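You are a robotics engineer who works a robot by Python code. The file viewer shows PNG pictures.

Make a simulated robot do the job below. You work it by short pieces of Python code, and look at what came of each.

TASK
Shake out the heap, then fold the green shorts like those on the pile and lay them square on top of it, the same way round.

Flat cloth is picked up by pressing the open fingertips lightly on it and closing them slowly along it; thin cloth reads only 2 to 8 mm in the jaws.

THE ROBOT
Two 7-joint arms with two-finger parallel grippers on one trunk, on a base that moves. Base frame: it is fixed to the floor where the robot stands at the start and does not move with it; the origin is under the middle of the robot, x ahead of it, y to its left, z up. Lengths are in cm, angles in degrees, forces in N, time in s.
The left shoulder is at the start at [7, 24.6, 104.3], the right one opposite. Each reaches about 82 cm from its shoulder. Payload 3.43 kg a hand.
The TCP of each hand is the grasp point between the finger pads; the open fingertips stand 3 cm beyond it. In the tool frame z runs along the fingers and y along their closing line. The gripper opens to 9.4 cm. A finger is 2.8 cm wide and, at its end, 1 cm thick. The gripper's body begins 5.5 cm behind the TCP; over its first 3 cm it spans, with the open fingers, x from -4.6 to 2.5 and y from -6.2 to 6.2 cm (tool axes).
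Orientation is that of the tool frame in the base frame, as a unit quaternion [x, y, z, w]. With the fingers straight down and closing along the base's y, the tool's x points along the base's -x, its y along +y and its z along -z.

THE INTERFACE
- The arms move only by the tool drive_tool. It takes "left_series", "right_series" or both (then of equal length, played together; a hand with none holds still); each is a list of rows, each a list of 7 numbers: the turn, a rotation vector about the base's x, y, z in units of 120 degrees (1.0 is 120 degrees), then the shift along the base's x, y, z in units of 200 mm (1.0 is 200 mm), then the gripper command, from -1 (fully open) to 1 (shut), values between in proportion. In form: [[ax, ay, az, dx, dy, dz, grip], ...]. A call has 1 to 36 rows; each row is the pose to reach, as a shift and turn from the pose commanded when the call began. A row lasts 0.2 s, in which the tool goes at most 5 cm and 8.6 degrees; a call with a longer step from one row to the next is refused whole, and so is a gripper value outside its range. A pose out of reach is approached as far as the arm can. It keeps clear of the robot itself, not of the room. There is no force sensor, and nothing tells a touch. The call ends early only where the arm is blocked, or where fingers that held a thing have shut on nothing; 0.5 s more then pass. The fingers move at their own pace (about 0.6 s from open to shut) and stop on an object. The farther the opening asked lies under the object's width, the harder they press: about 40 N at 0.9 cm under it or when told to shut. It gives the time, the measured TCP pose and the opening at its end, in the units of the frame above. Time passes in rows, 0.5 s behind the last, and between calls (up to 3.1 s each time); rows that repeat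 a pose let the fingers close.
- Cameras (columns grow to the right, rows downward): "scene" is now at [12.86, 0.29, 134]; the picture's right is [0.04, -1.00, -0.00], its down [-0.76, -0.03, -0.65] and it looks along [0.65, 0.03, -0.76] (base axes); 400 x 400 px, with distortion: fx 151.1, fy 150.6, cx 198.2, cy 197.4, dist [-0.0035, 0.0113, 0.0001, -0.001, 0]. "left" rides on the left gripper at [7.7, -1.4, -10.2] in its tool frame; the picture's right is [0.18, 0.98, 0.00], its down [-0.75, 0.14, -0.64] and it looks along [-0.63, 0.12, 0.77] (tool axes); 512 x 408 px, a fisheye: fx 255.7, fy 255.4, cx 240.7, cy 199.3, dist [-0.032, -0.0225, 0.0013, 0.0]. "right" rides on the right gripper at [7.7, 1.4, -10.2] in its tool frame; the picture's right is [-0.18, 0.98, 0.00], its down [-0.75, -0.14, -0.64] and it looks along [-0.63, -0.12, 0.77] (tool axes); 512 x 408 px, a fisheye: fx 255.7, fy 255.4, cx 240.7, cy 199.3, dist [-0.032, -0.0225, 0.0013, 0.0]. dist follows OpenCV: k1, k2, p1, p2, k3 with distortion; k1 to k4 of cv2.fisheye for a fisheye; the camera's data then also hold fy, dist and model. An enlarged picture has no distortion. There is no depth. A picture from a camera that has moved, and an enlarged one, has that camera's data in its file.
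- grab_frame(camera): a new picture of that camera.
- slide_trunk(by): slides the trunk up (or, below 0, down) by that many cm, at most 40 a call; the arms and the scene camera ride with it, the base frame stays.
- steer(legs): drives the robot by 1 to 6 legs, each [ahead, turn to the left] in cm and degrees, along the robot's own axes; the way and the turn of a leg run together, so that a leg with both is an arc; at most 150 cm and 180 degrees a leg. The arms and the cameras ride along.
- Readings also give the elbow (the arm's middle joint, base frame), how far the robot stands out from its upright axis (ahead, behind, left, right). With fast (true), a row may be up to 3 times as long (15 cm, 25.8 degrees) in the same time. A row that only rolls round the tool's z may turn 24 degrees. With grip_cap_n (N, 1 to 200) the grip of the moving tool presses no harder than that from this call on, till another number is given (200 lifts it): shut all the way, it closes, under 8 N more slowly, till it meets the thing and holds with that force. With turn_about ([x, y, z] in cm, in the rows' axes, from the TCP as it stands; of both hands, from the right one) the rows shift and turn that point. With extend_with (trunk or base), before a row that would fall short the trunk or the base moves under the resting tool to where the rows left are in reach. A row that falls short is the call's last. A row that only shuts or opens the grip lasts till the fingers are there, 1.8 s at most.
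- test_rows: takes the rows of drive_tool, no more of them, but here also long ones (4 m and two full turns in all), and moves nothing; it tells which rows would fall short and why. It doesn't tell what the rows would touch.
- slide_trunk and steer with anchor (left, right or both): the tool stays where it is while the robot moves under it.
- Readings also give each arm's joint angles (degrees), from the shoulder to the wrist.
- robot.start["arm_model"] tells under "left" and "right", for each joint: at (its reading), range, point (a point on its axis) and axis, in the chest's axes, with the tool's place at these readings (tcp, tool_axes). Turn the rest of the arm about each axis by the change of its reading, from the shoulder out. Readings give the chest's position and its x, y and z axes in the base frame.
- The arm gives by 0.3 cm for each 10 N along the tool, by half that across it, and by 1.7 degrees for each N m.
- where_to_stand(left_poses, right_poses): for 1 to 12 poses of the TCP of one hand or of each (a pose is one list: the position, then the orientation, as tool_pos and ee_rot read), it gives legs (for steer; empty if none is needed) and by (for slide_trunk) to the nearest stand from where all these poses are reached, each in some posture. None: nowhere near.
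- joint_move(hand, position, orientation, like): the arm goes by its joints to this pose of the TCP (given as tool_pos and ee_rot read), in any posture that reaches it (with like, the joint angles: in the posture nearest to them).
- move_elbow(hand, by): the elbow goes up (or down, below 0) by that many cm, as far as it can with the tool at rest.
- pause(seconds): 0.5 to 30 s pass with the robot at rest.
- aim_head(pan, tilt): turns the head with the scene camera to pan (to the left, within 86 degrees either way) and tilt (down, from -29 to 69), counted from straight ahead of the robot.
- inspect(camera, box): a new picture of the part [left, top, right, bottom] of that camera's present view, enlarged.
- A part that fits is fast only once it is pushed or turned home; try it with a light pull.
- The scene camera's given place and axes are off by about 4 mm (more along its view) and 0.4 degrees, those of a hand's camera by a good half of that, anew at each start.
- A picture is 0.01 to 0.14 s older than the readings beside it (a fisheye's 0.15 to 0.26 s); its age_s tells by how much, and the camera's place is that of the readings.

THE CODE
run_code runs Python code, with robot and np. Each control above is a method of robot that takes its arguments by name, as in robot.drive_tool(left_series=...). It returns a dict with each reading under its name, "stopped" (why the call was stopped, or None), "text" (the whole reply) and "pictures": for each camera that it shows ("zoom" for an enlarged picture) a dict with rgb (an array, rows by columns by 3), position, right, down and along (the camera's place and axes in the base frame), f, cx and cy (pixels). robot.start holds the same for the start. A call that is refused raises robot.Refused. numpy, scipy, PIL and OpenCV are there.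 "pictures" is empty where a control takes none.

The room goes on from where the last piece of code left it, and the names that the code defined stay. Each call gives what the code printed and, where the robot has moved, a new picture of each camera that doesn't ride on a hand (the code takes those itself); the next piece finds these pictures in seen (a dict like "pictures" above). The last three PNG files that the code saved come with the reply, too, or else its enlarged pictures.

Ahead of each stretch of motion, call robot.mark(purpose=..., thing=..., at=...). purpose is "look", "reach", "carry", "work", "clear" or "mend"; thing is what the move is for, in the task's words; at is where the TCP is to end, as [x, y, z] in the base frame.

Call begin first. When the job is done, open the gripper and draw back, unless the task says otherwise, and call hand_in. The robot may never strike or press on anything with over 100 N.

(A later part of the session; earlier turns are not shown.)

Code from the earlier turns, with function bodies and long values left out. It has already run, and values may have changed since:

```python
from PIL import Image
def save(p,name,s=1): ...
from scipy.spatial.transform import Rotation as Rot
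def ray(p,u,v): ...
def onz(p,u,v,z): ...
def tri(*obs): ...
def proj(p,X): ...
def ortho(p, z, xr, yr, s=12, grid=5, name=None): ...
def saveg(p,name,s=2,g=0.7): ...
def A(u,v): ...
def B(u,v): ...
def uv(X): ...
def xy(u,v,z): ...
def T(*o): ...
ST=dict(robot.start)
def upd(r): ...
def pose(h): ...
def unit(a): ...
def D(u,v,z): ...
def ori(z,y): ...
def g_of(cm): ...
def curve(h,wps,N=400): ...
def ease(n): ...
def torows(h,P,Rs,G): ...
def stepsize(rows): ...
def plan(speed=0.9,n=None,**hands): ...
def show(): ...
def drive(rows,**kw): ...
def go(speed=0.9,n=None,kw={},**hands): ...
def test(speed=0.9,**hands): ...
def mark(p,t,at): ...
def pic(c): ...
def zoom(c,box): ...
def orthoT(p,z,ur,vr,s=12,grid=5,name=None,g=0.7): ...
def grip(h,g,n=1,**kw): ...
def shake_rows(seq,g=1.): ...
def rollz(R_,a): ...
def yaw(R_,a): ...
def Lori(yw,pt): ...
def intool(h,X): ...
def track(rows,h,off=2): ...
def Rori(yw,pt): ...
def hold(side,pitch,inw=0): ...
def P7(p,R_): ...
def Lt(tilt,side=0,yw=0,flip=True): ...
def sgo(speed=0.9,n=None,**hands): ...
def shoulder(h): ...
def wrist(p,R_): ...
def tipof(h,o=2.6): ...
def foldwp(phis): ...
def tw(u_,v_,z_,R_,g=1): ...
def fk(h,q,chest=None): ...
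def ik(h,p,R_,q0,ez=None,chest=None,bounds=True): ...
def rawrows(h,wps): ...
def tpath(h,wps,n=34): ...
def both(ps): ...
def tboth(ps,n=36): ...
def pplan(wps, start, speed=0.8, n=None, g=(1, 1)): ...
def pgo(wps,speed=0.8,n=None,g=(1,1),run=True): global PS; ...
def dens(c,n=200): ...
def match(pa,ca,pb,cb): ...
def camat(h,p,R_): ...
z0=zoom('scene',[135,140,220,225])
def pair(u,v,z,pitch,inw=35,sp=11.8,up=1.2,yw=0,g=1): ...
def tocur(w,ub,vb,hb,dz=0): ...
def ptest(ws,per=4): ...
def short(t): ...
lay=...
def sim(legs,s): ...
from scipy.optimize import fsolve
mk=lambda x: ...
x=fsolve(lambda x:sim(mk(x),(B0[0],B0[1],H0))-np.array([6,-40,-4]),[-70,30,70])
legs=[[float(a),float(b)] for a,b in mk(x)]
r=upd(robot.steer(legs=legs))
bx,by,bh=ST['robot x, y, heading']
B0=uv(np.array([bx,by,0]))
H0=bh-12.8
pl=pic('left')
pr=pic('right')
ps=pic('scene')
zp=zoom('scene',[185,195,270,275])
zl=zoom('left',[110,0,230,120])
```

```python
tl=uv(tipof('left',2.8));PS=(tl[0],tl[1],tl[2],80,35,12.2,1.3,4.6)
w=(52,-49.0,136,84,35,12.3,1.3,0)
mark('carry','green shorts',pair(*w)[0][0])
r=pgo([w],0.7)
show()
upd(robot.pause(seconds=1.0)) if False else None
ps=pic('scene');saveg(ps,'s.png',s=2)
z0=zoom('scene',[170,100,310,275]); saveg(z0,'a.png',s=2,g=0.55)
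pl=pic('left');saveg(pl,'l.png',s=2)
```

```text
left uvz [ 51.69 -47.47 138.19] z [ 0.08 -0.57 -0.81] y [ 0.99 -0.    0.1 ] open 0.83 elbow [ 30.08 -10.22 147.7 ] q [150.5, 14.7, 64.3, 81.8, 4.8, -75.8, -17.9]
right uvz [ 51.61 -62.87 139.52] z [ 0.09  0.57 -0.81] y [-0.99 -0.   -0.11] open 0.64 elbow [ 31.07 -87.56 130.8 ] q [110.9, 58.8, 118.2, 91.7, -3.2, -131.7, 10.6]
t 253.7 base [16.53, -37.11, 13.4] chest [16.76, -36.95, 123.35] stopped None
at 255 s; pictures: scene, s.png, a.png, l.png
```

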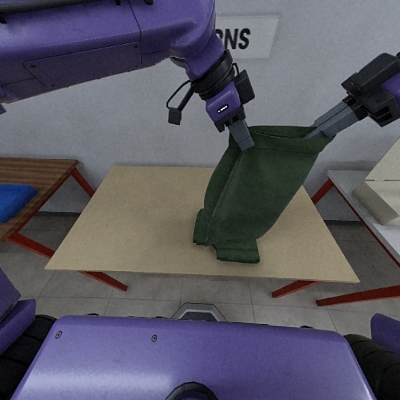

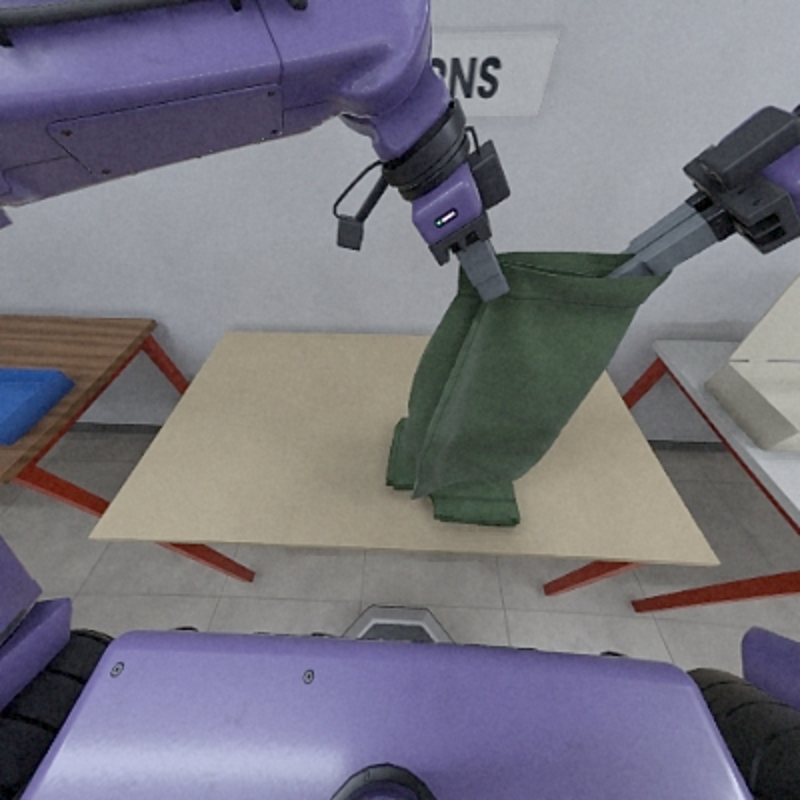

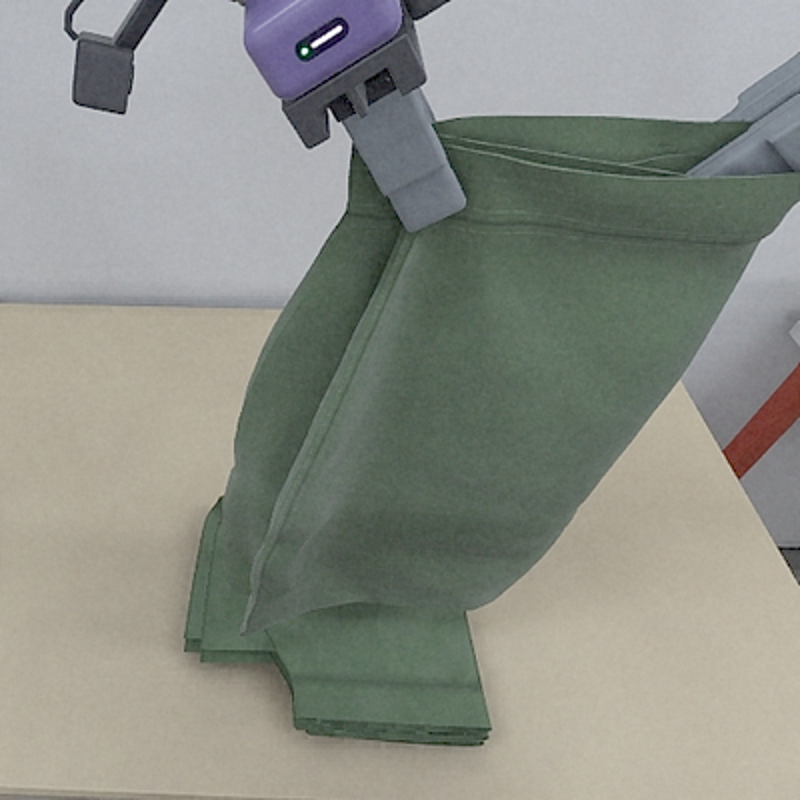

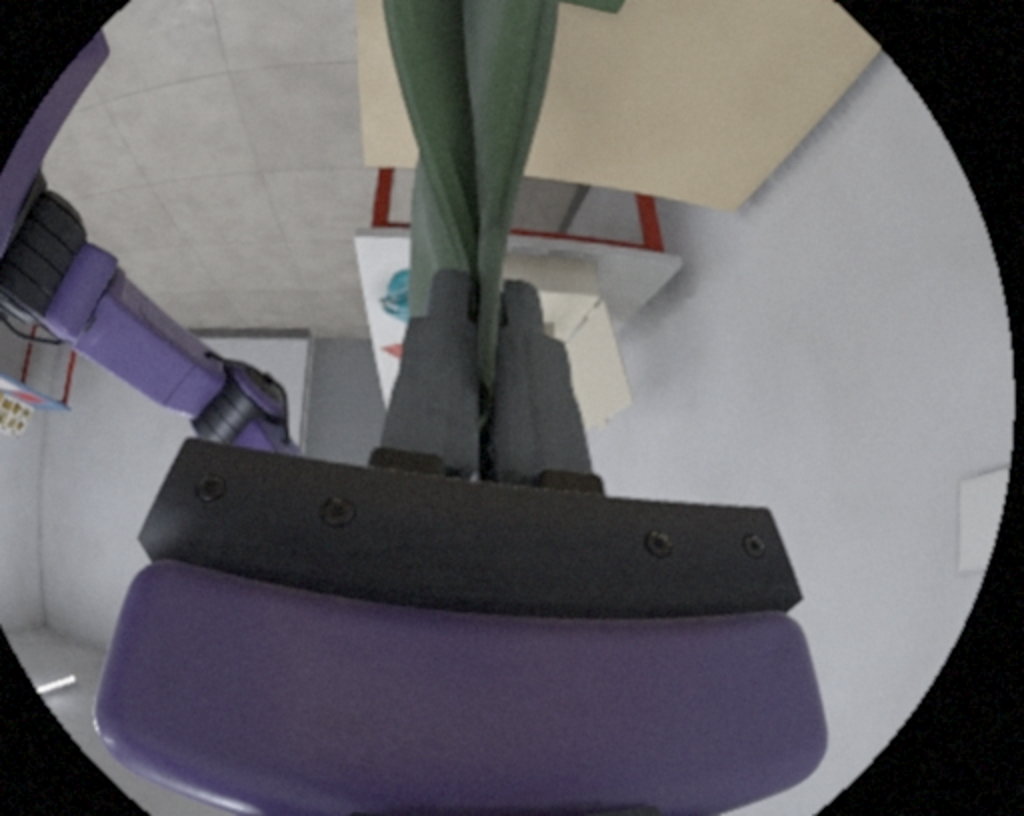

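```python
z0=zoom('scene',[185,185,255,255]); saveg(z0,'a.png',s=2,g=0.5)
z1=zoom('scene',[185,185,255,255]); 
im=(z0['rgb'].astype(float)+z1['rgb'])/2
g=im[...,1];lo,hi=np.percentile(g,1),np.percentile(g,70)
Image.fromarray(np.clip((im-lo*0.8)/(hi*1.3-lo*0.8)*255,0,255).astype(np.uint8)).resize((1000,1000),Image.BICUBIC).save('b.png')
pr=pic('right');saveg(pr,'r.png',s=2)
print(uv(z0['position']))
```

```text
[ 21.   -39.38 153.02]
at 259 s; pictures: a.png, b.png, r.png
```

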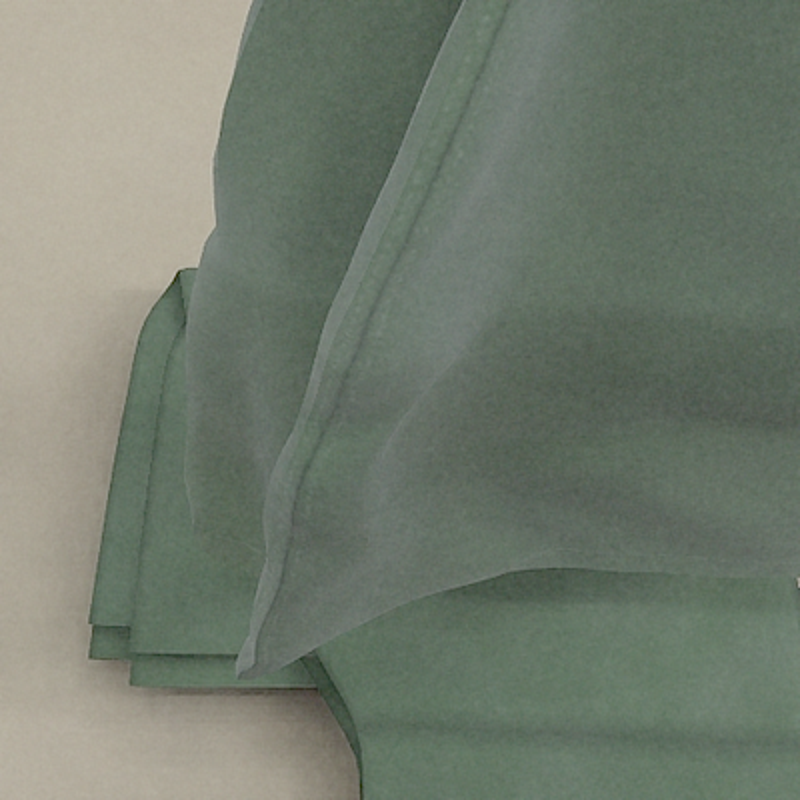

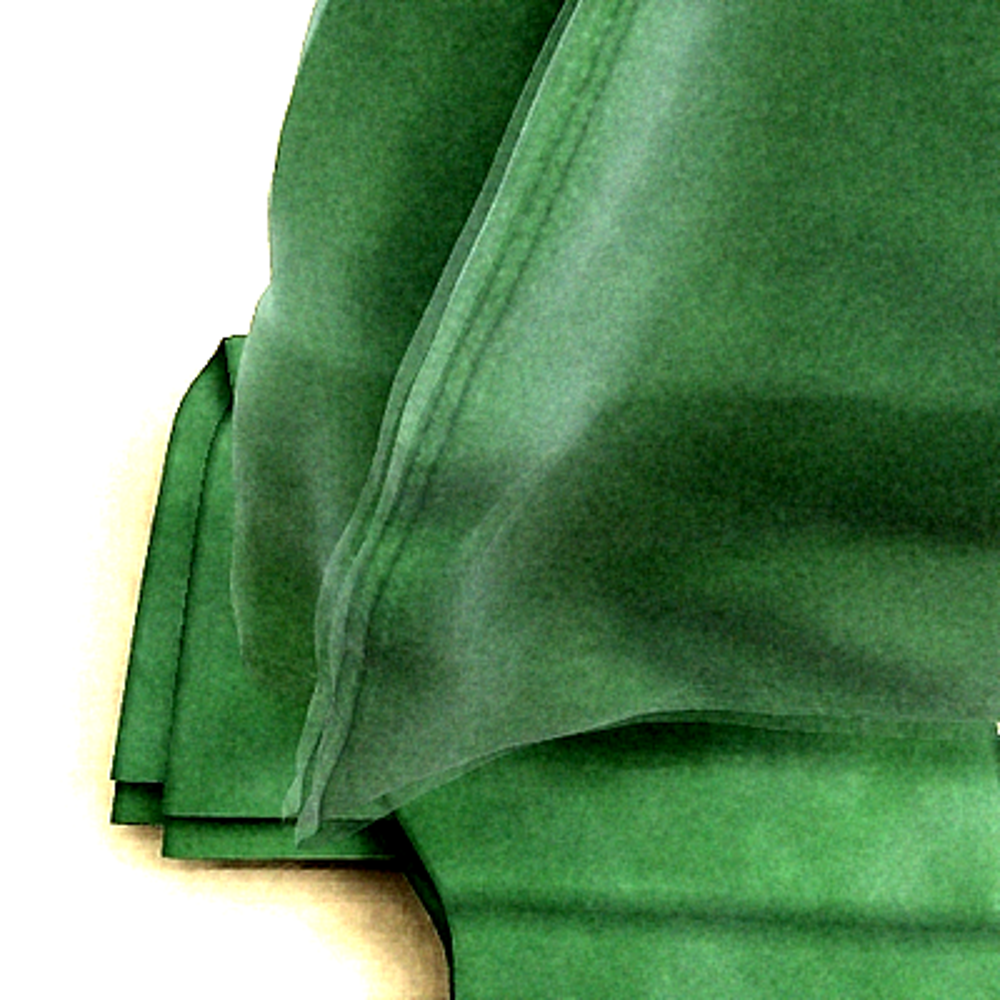

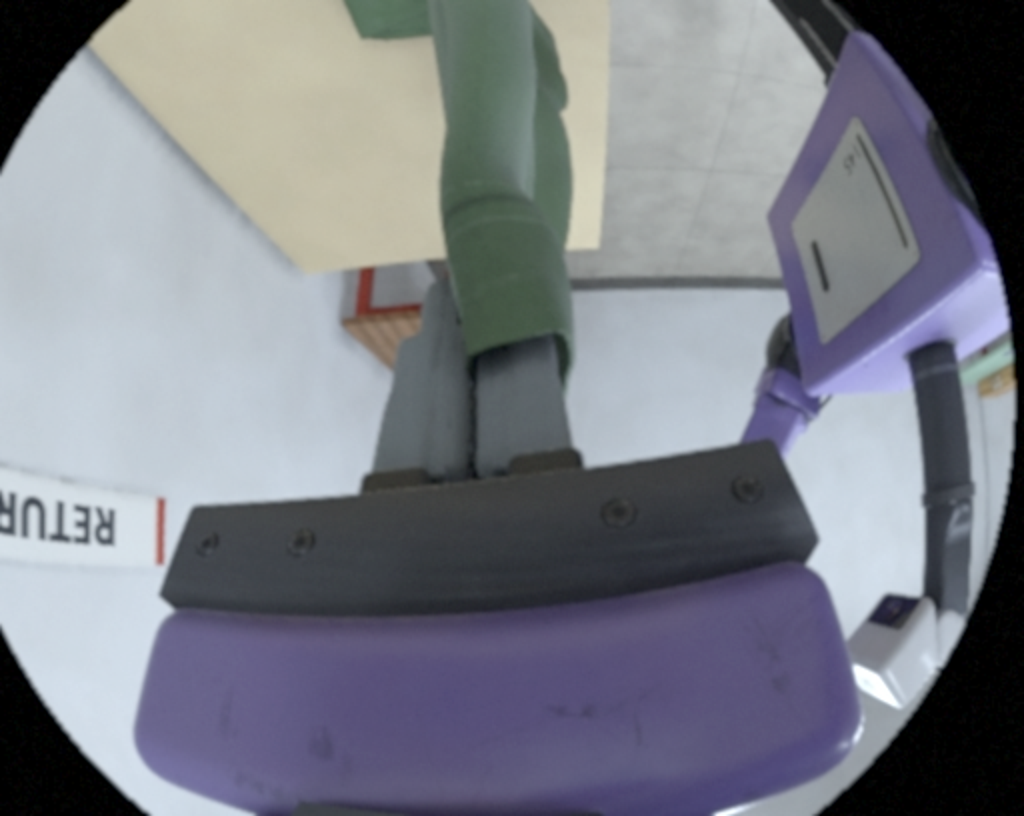

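```python
def atu(p,px,us,s=2):
    o,d=ray(p,px[0]/s,px[1]/s);return [uv(o+((uu-uv(o)[0])/(uv(o+d)-uv(o))[0])*d).round(1).tolist() for uu in us]
for px in [(260,0),(215,160),(215,230),(188,340),(186,480),(195,530),(260,550),(240,675),(530,570),(790,575)]: print(px,atu(z0,px,(48,51,54,57)))
z2=zoom('scene',[190,150,300,260]); saveg(z2,'a.png',s=2,g=0.5)
```

```text
(260, 0) [[48.0, -40.5, 126.4], [51.0, -40.6, 123.5], [54.0, -40.7, 120.5], [57.0, -40.9, 117.6]]
(215, 160) [[48.0, -39.7, 120.9], [51.0, -39.7, 117.4], [54.0, -39.7, 113.8], [57.0, -39.8, 110.3]]
(215, 230) [[48.0, -39.7, 118.2], [51.0, -39.8, 114.3], [54.0, -39.8, 110.4], [57.0, -39.9, 106.5]]
(188, 340) [[48.0, -39.1, 113.1], [51.0, -39.1, 108.7], [54.0, -39.1, 104.3], [57.0, -39.0, 99.8]]
(186, 480) [[48.0, -39.2, 105.4], [51.0, -39.2, 100.1], [54.0, -39.1, 94.8], [57.0, -39.1, 89.5]]
(195, 530) [[48.0, -39.5, 102.2], [51.0, -39.5, 96.5], [54.0, -39.6, 90.9], [57.0, -39.6, 85.2]]
(260, 550) [[48.0, -41.7, 101.0], [51.0, -42.0, 95.2], [54.0, -42.2, 89.4], [57.0, -42.5, 83.6]]
(240, 675) [[48.0, -41.4, 91.0], [51.0, -41.7, 84.1], [54.0, -41.9, 77.2], [57.0, -42.1, 70.3]]
(530, 570) [[48.0, -50.7, 100.4], [51.0, -52.0, 94.5], [54.0, -53.2, 88.7], [57.0, -54.5, 82.8]]
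(790, 575) [[48.0, -59.1, 100.8], [51.0, -61.3, 95.0], [54.0, -63.5, 89.2], [57.0, -65.7, 83.4]]
at 259 s; pictures: a.png
```

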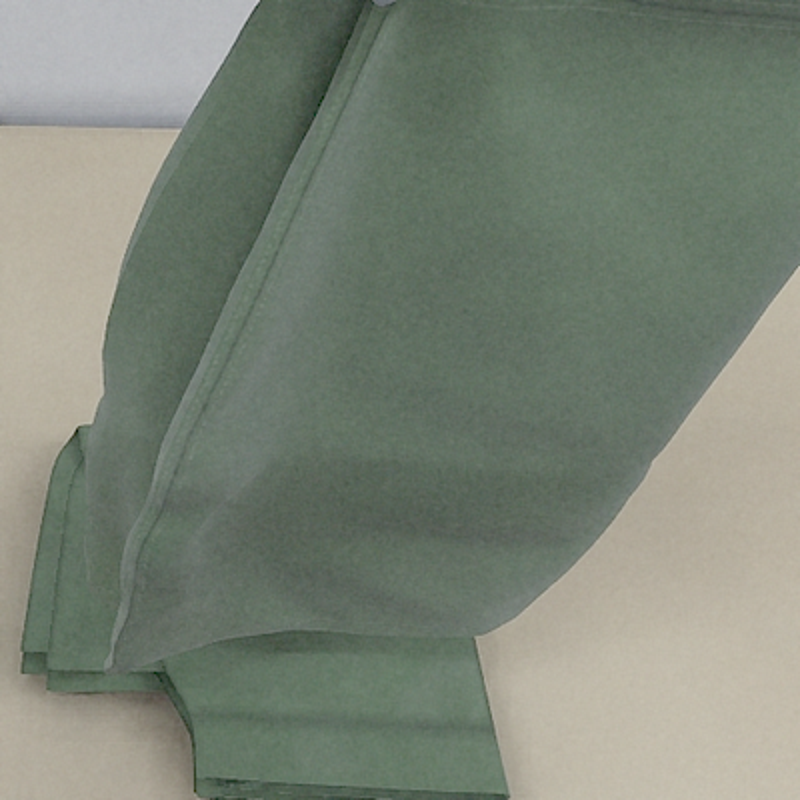

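```python
mark('work','green shorts',pose('left')[0])
Y=Rot.from_rotvec([0,0,np.radians(20)])
P=pair(52,-48.0,138,84,35,12.2,1.3,0)
Rl=Y*P[0][1]
r=sgo(0.8,left=[tw(52,-48.0,138,Rl)],right=[P[1]])
seq=[(5,0,0.5),(-4,1,0),(5,-1,0.5),(-4,1,0),(4,-1,0.5),(-1,0,0),(0,0,0)]
rows=shake_rows(seq)
t=robot.test_rows(left_series=rows,right_series=rows)['text'];print(t[:300])
if r is not None and 'every row' in t:
    drive(dict(left_series=rows,right_series=rows),fast=True)
show()
z2=zoom('scene',[180,140,300,260]); saveg(z2,'a.png',s=2,g=0.5)
z2b=zoom('scene',[180,140,300,260]); saveg(z2b,'b.png',s=2,g=0.5)
pr=pic('right');saveg(pr,'r.png',s=2)
```

```text
every row is in reach
left uvz [ 51.38 -46.58 140.2 ] z [ 0.28 -0.51 -0.81] y [0.93 0.34 0.1 ] open 0.83 elbow [ 28.86  -8.81 148.2 ] q [152.7, 17.6, 69.8, 86.1, -11.1, -74.3, 10.3]
right uvz [ 51.91 -61.86 141.46] z [ 0.08  0.58 -0.81] y [-1.   0.  -0.1] open 0.64 elbow [ 31.83 -86.5  132.4 ] q [114.8, 55.4, 116.3, 88.2, -1.6, -133.0, 13.2]
t 262.3 base [16.53, -37.11, 13.4] chest [16.96, -36.98, 123.37] stopped None
at 263 s; pictures: scene, a.png, b.png, r.png
```

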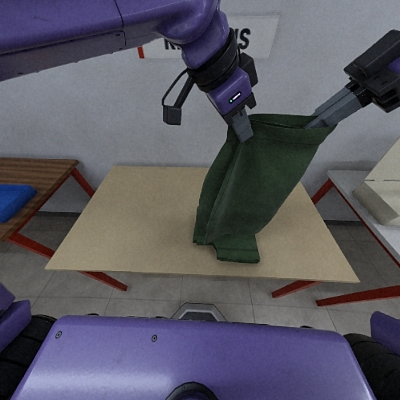

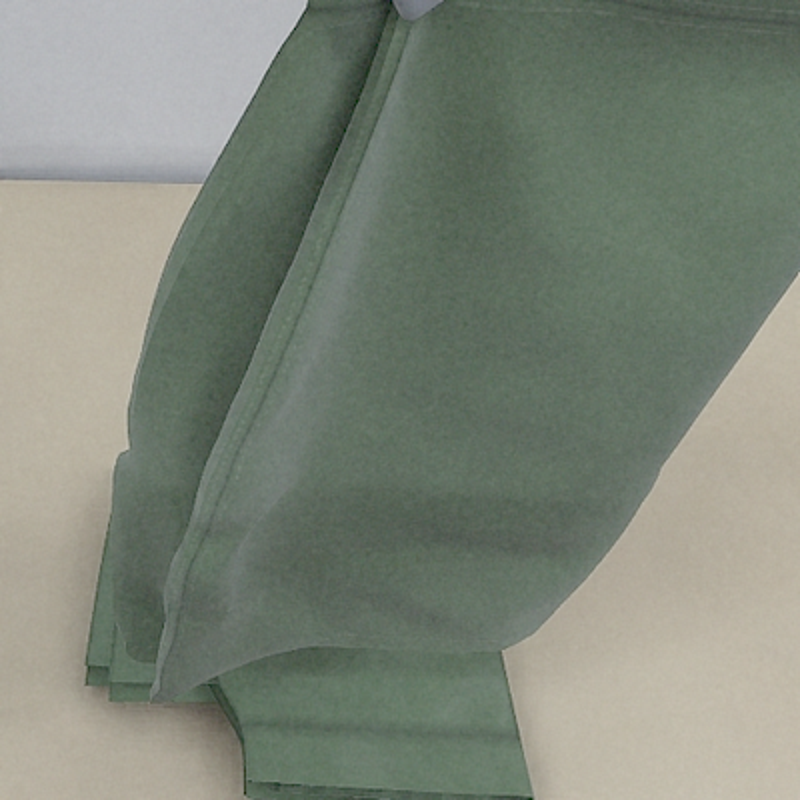

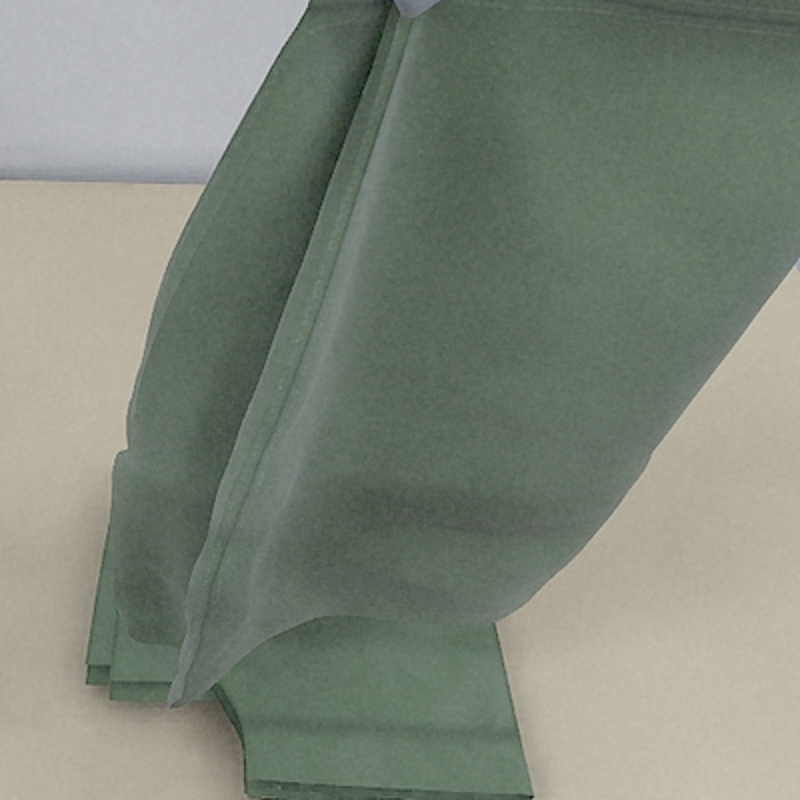

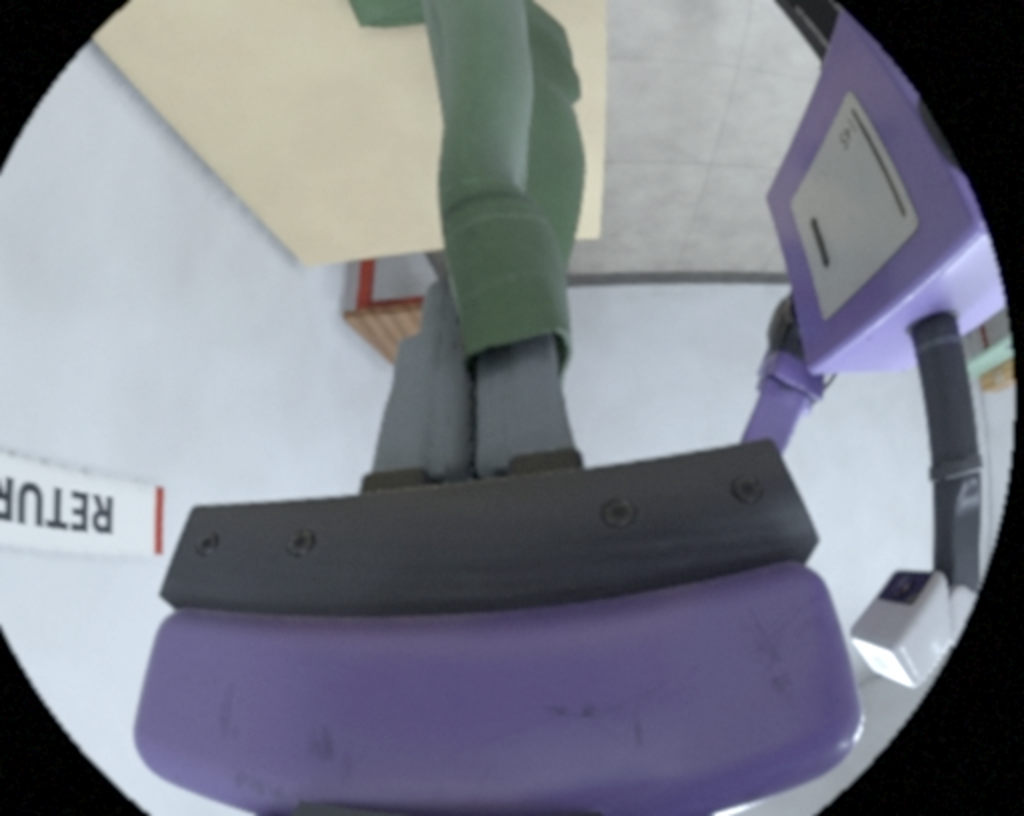

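```python
PS=(52,-48.0,138,84,35,12.2,1.3,0)
w1=[(50.5,-39.5,133.5,82,35,12.3,1.3,0),(52,-37.5,129.5,80,35,12.3,1.3,0),(58.5,-37.5,122.5,76,35,12.3,1.3,0)]
mark('carry','green shorts',pair(*w1[-1])[0][0])
print(short(ptest(w1+[(60,-50,122.5,76,35,12.3,1.3,0)]+lay[2:],per=3)))
r=pgo(w1,0.45)
show()
z2=zoom('scene',[160,160,280,280]); saveg(z2,'a.png',s=2,g=0.5)
pl=pic('left');saveg(pl,'l.png',s=2);pr=pic('right');saveg(pr,'r.png',s=2)
```

```text
ok
left uvz [ 57.83 -35.77 124.78] z [ 0.2  -0.57 -0.8 ] y [0.97 0.   0.24] open 0.83 elbow [ 33.37   1.54 138.6 ] q [132.0, 39.8, 67.6, 103.0, -30.2, -63.0, -24.6]
right uvz [ 57.38 -51.27 126.07] z [ 0.2   0.57 -0.79] y [-0.97  0.   -0.24] open 0.64 elbow [ 35.63 -85.11 124.5 ] q [88.8, 51.2, 121.2, 106.6, -43.0, -99.3, -4.4]
t 267.3 base [16.53, -37.11, 13.4] chest [16.76, -36.95, 123.37] stopped None
at 268 s; pictures: scene, a.png, l.png, r.png
```

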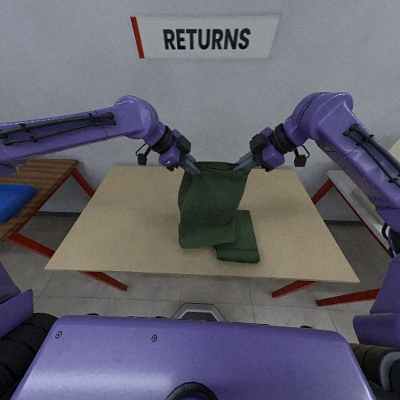

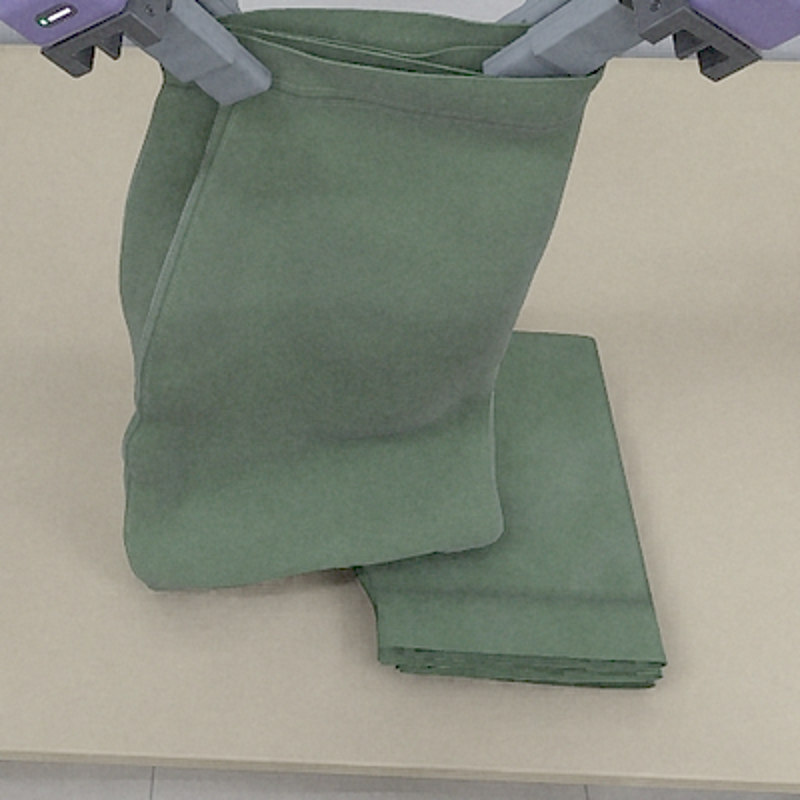

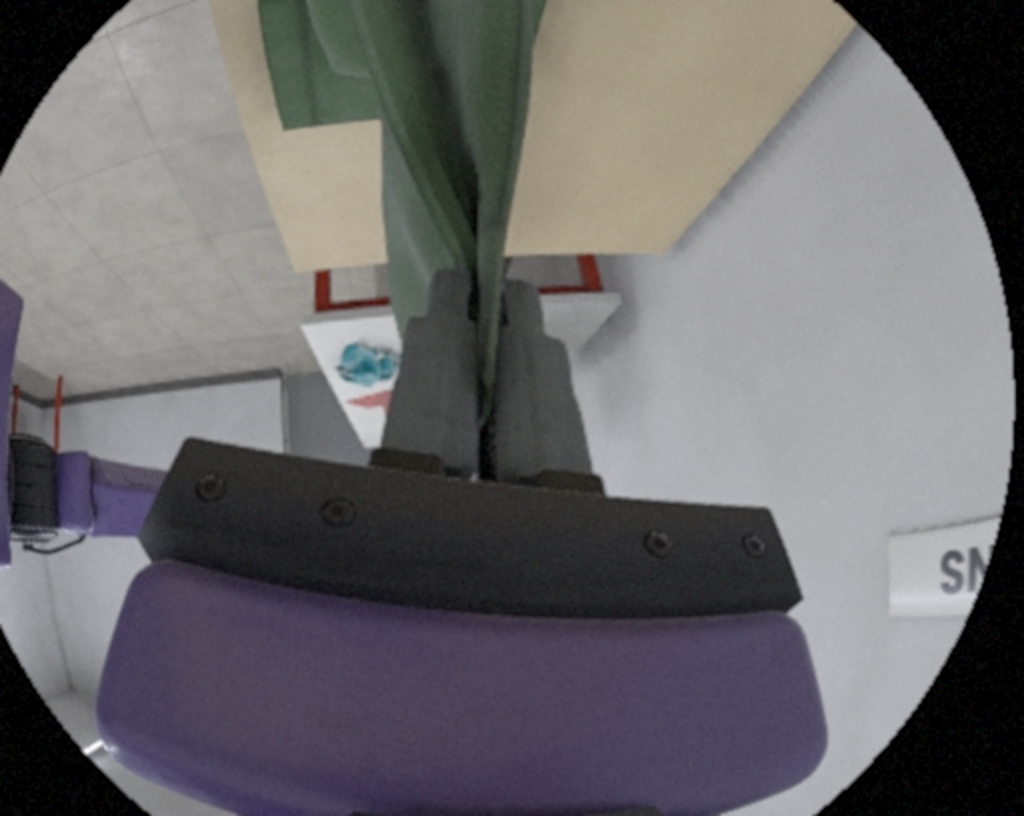

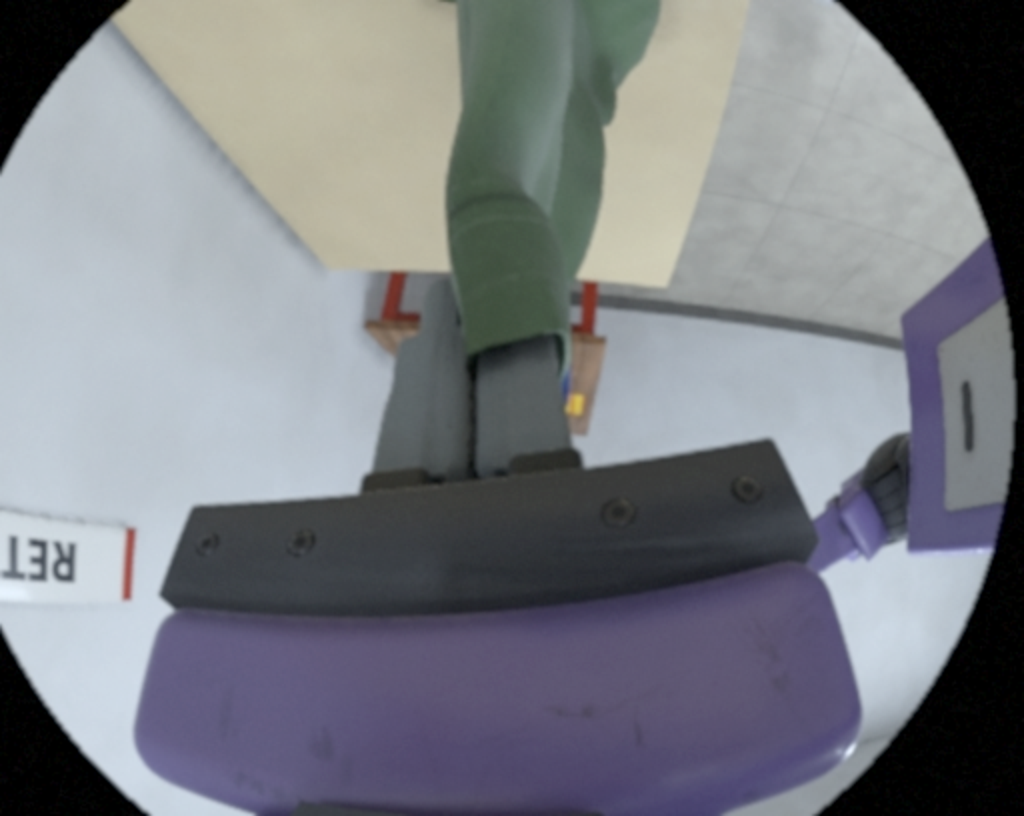

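```python
w2=[(60.5,-50.5,122.3,75,35,12.3,1.3,0)]
mark('carry','green shorts',pair(*w2[-1])[0][0])
r=pgo(w2,0.3)
show()
z2=zoom('scene',[175,160,295,280]); saveg(z2,'a.png',s=2,g=0.5)
orthoT(z2,85,(38,80),(-72,-28),s=22,grid=2,name='b.png')
```

```text
left uvz [ 59.95 -49.   124.57] z [ 0.21 -0.57 -0.79] y [ 0.97 -0.    0.26] open 0.83 elbow [ 38.    -9.66 140.2 ] q [128.1, 15.8, 69.9, 86.0, -31.0, -56.9, -20.9]
right uvz [ 59.57 -64.48 125.81] z [ 0.21  0.58 -0.79] y [-0.97 -0.   -0.26] open 0.64 elbow [ 29.93 -89.45 124.3 ] q [87.5, 65.3, 121.8, 98.8, -32.0, -105.8, -21.8]
t 270.9 base [16.53, -37.11, 13.4] chest [16.77, -37.0, 123.38] stopped None
at 271 s; pictures: scene, a.png, b.png
```

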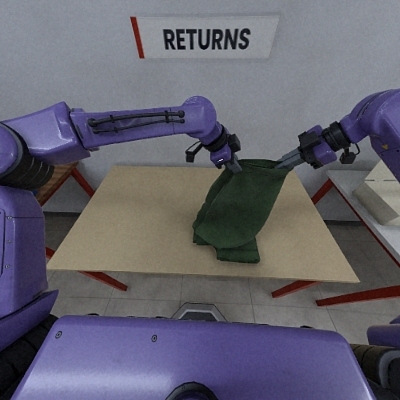

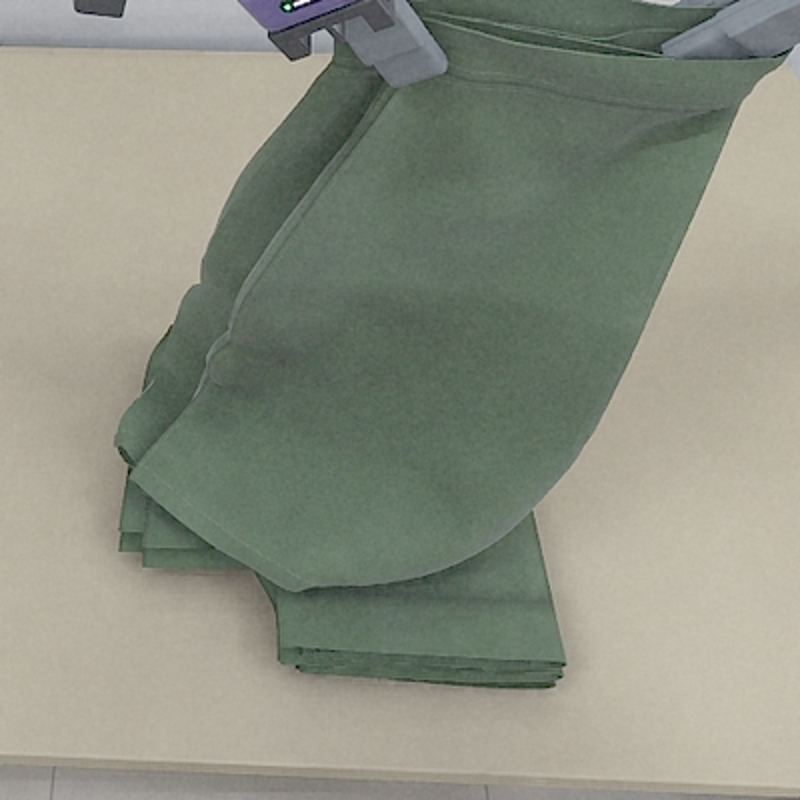

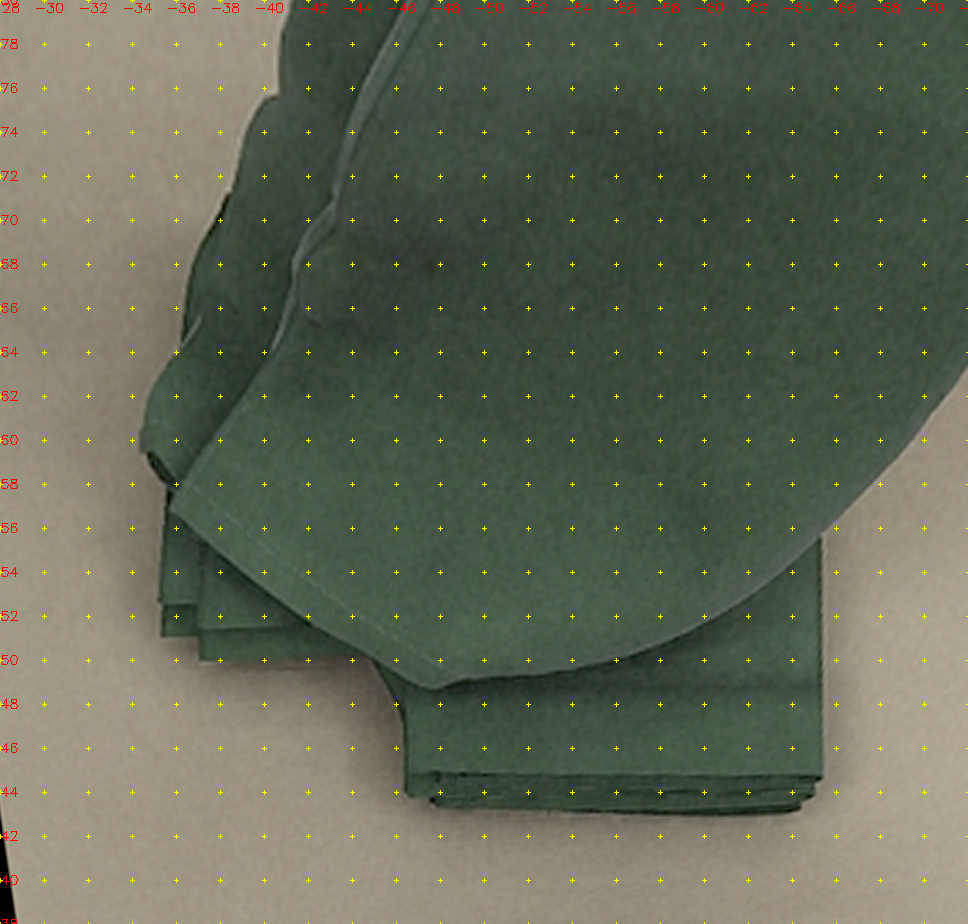

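```python
w3=[(56,-50.5,130,80,35,12.3,1.3,0),(52,-49.5,135,82,35,12.3,1.3,0)]
mark('mend','green shorts',pair(*w3[-1])[0][0])
r=pgo(w3,0.35)
show()
z2=zoom('scene',[180,140,300,260]); saveg(z2,'a.png',s=2,g=0.5)
z0=zoom('scene',[185,185,255,255]); saveg(z0,'b.png',s=2,g=0.5)
pr=pic('right');saveg(pr,'r.png',s=2)
```

```text
left uvz [ 51.68 -47.87 137.25] z [ 0.12 -0.57 -0.81] y [ 0.99 -0.    0.15] open 0.83 elbow [ 33.35  -8.5  144.9 ] q [140.6, 18.5, 77.4, 84.7, -12.7, -76.6, -8.0]
right uvz [ 51.5  -63.38 138.52] z [ 0.12  0.57 -0.81] y [-0.99  0.   -0.15] open 0.64 elbow [ 30.05 -88.46 130.4 ] q [110.8, 61.7, 117.1, 94.9, -6.3, -128.0, 6.3]
t 273.9 base [16.53, -37.11, 13.4] chest [16.77, -36.96, 123.4] stopped None
at 275 s; pictures: scene, a.png, b.png, r.png
```

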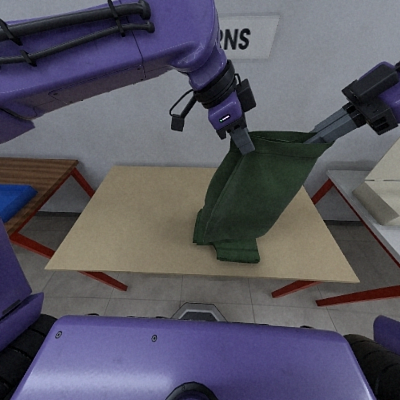

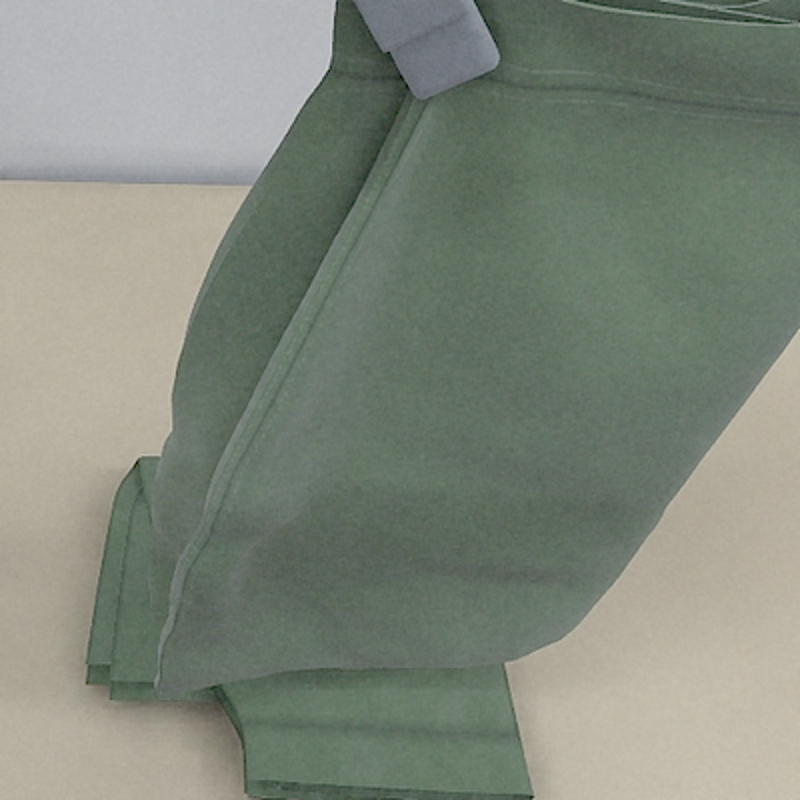

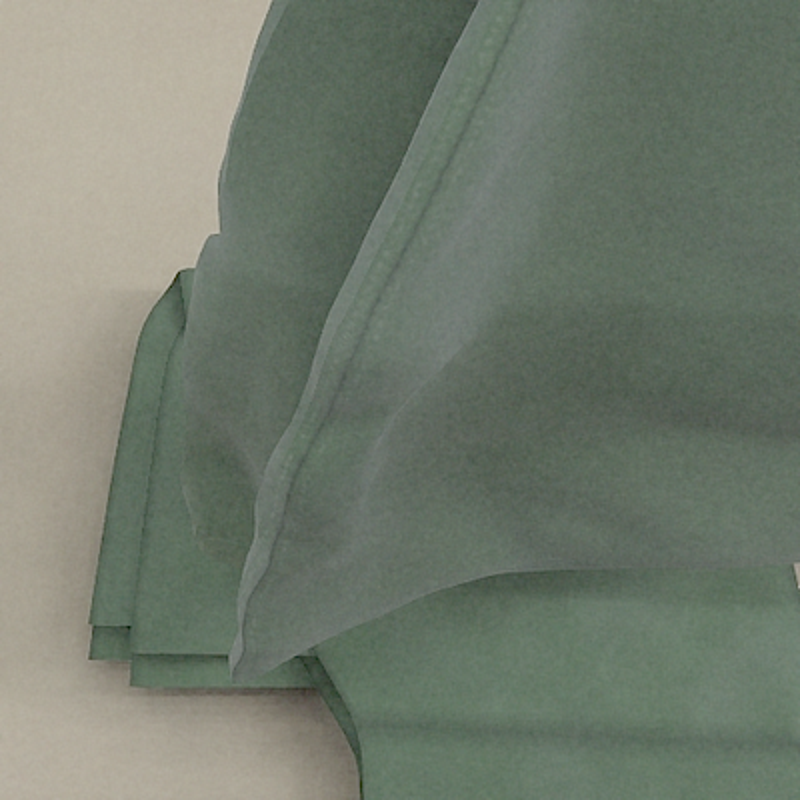

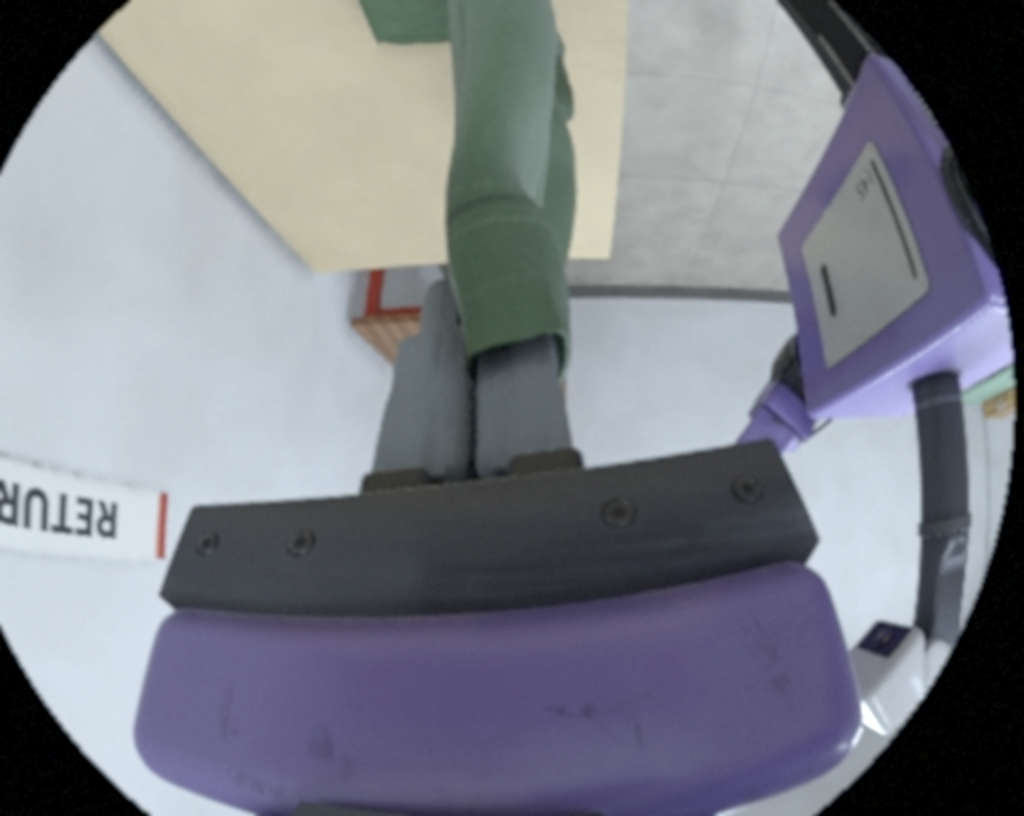

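```python
pr=pic('right');print(uv(pr['position']))
for zz in (110,100,92):
    print(zz,[(uu,(2*proj(pr,xy(uu,-40,zz))[0]).round(0).tolist()) for uu in (48,52,56,58,60,62)])
saveg(pr,'r.png',s=2)
z0=zoom('scene',[195,195,235,245]); saveg(z0,'b.png',s=2,g=0.5)
for px in [(220,235),(200,250),(185,400),(190,510),(215,560),(235,680)]: pass
print(robot.start['arm_model']['right'])
```

```text
[ 49.35 -75.56 142.32]
110 [(48, [570.0, 155.0]), (52, [526.0, 156.0]), (56, [483.0, 159.0]), (58, [461.0, 160.0]), (60, [440.0, 162.0]), (62, [420.0, 164.0])]
100 [(48, [563.0, 89.0]), (52, [525.0, 90.0]), (56, [486.0, 93.0]), (58, [467.0, 94.0]), (60, [449.0, 96.0]), (62, [430.0, 98.0])]
92 [(48, [559.0, 49.0]), (52, [523.0, 50.0]), (56, [489.0, 52.0]), (58, [471.0, 54.0]), (60, [454.0, 56.0]), (62, [437.0, 58.0])]
{'at': [150.96, 49.51, 60.91, 115.13, -10.4, -115.15, 95.21], 'range': [[-66.0, 170.0], [-23.0, 147.0], [-147.0, 147.0], [2.0, 144.0], [-164.0, 164.0], [-164.0, 164.0], [-172.0, 172.0]], 'point': [[6.98, -17.7, 0.01], [6.98, -24.62, 0.01], [9.72, -31.23, 4.94], [18.32, -44.95, 17.48], [25.92, -37.33, 20.2], [38.27, -18.29, 21.82], [38.28, -18.29, 16.32]], 'axis': [[0.0, -1.0, 0.0001], [0.8744, 0.0, -0.4852], [0.3151, -0.7604, 0.5679], [-0.5848, 0.3157, 0.7472], [0.5429, 0.8368, 0.0713], [0.8638, 0.0797, -0.4974], [0.0031, 0.0014, -1.0]], 'slides': [False, False, False, False, False, False, False], 'tcp': [38.33, -18.27, 2.82], 'tool_axes': [[-1.0, -0.0005, -0.0031], [-0.0005, 1.0, 0.0014], [0.0031, 0.0014, -1.0]]}
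at 279 s; pictures: r.png, b.png
```

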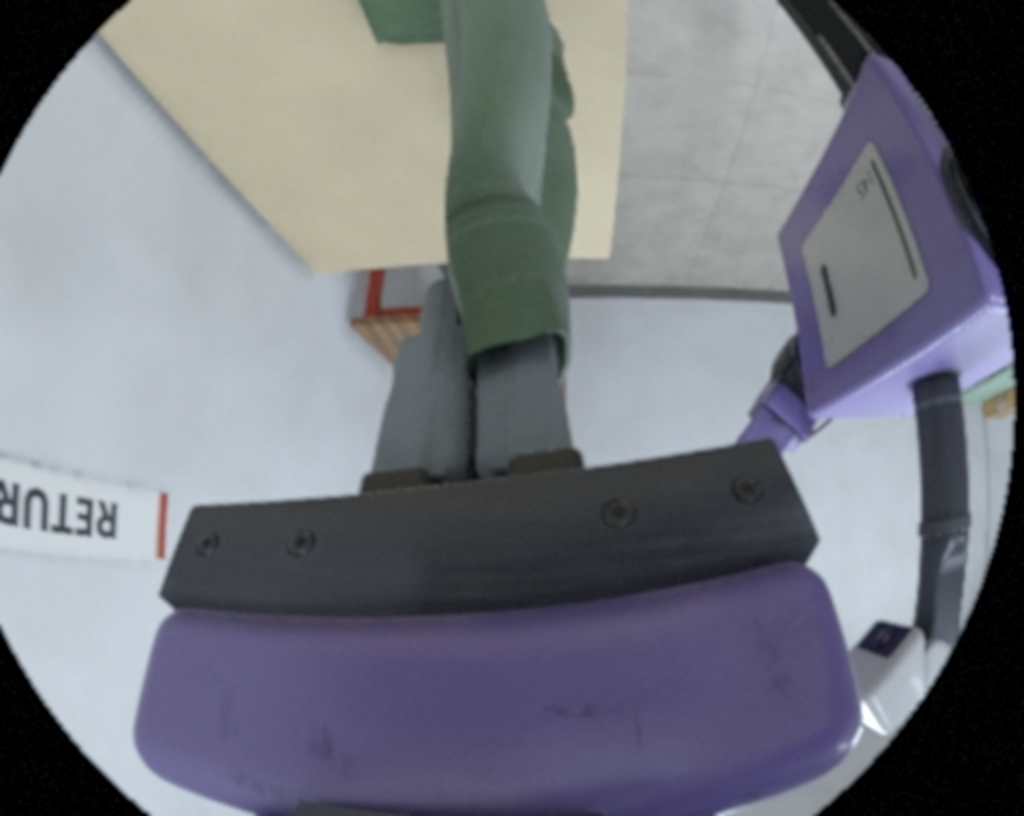

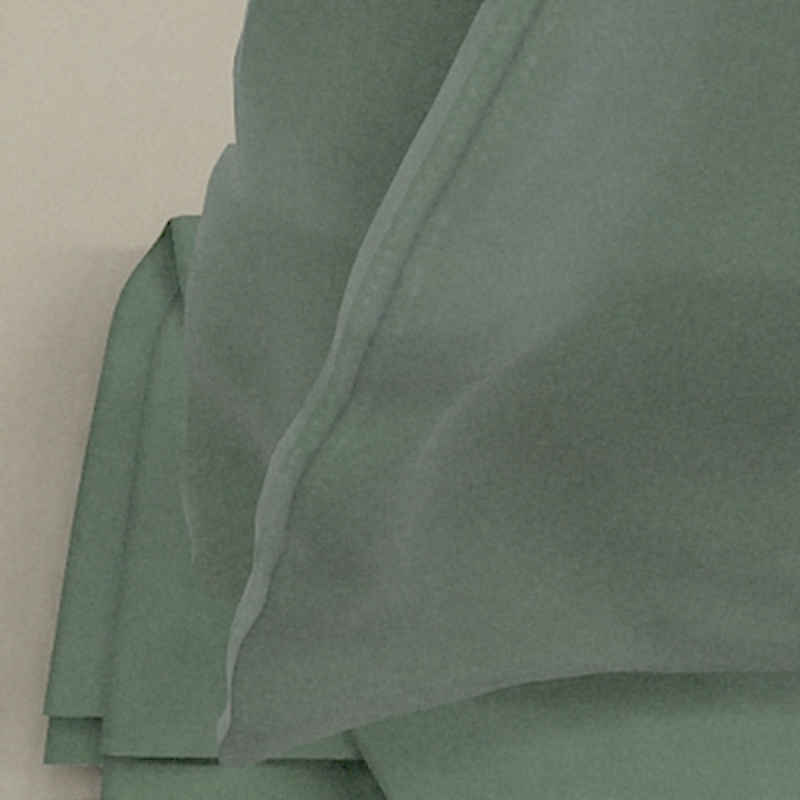

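```python
w4=[(45,-49.2,133.5,82,35,12.3,1.3,0),(41.5,-49.0,129.5,80,35,12.3,1.3,0),(46,-49.0,127,78,35,12.3,1.3,0),(56,-49.0,125,74,35,12.3,1.3,0),(63,-49.0,123,70,35,12.3,1.3,0)]
print(short(ptest(w4+lay[3:],per=3)))
mark('carry','green shorts',pair(*w4[-1])[0][0])
r=pgo(w4,0.35)
show()
z2=zoom('scene',[175,160,295,280]); saveg(z2,'a.png',s=2,g=0.5)
orthoT(z2,85,(38,80),(-72,-28),s=22,grid=2,name='b.png')
```

```text
ok
left uvz [ 62.15 -47.4  125.1 ] z [ 0.28 -0.58 -0.77] y [0.94 0.   0.34] open 0.83 elbow [ 37.79  -8.79 140.1 ] q [128.3, 17.6, 68.8, 85.7, -34.3, -54.6, -24.1]
right uvz [ 61.76 -62.96 126.43] z [ 0.27  0.58 -0.77] y [-0.94 -0.   -0.34] open 0.64 elbow [ 30.76 -88.93 125.6 ] q [94.3, 63.5, 113.7, 97.1, -36.4, -97.8, -27.6]
t 284.3 base [16.53, -37.11, 13.4] chest [16.76, -36.97, 123.3] stopped None
at 284 s; pictures: scene, a.png, b.png
```

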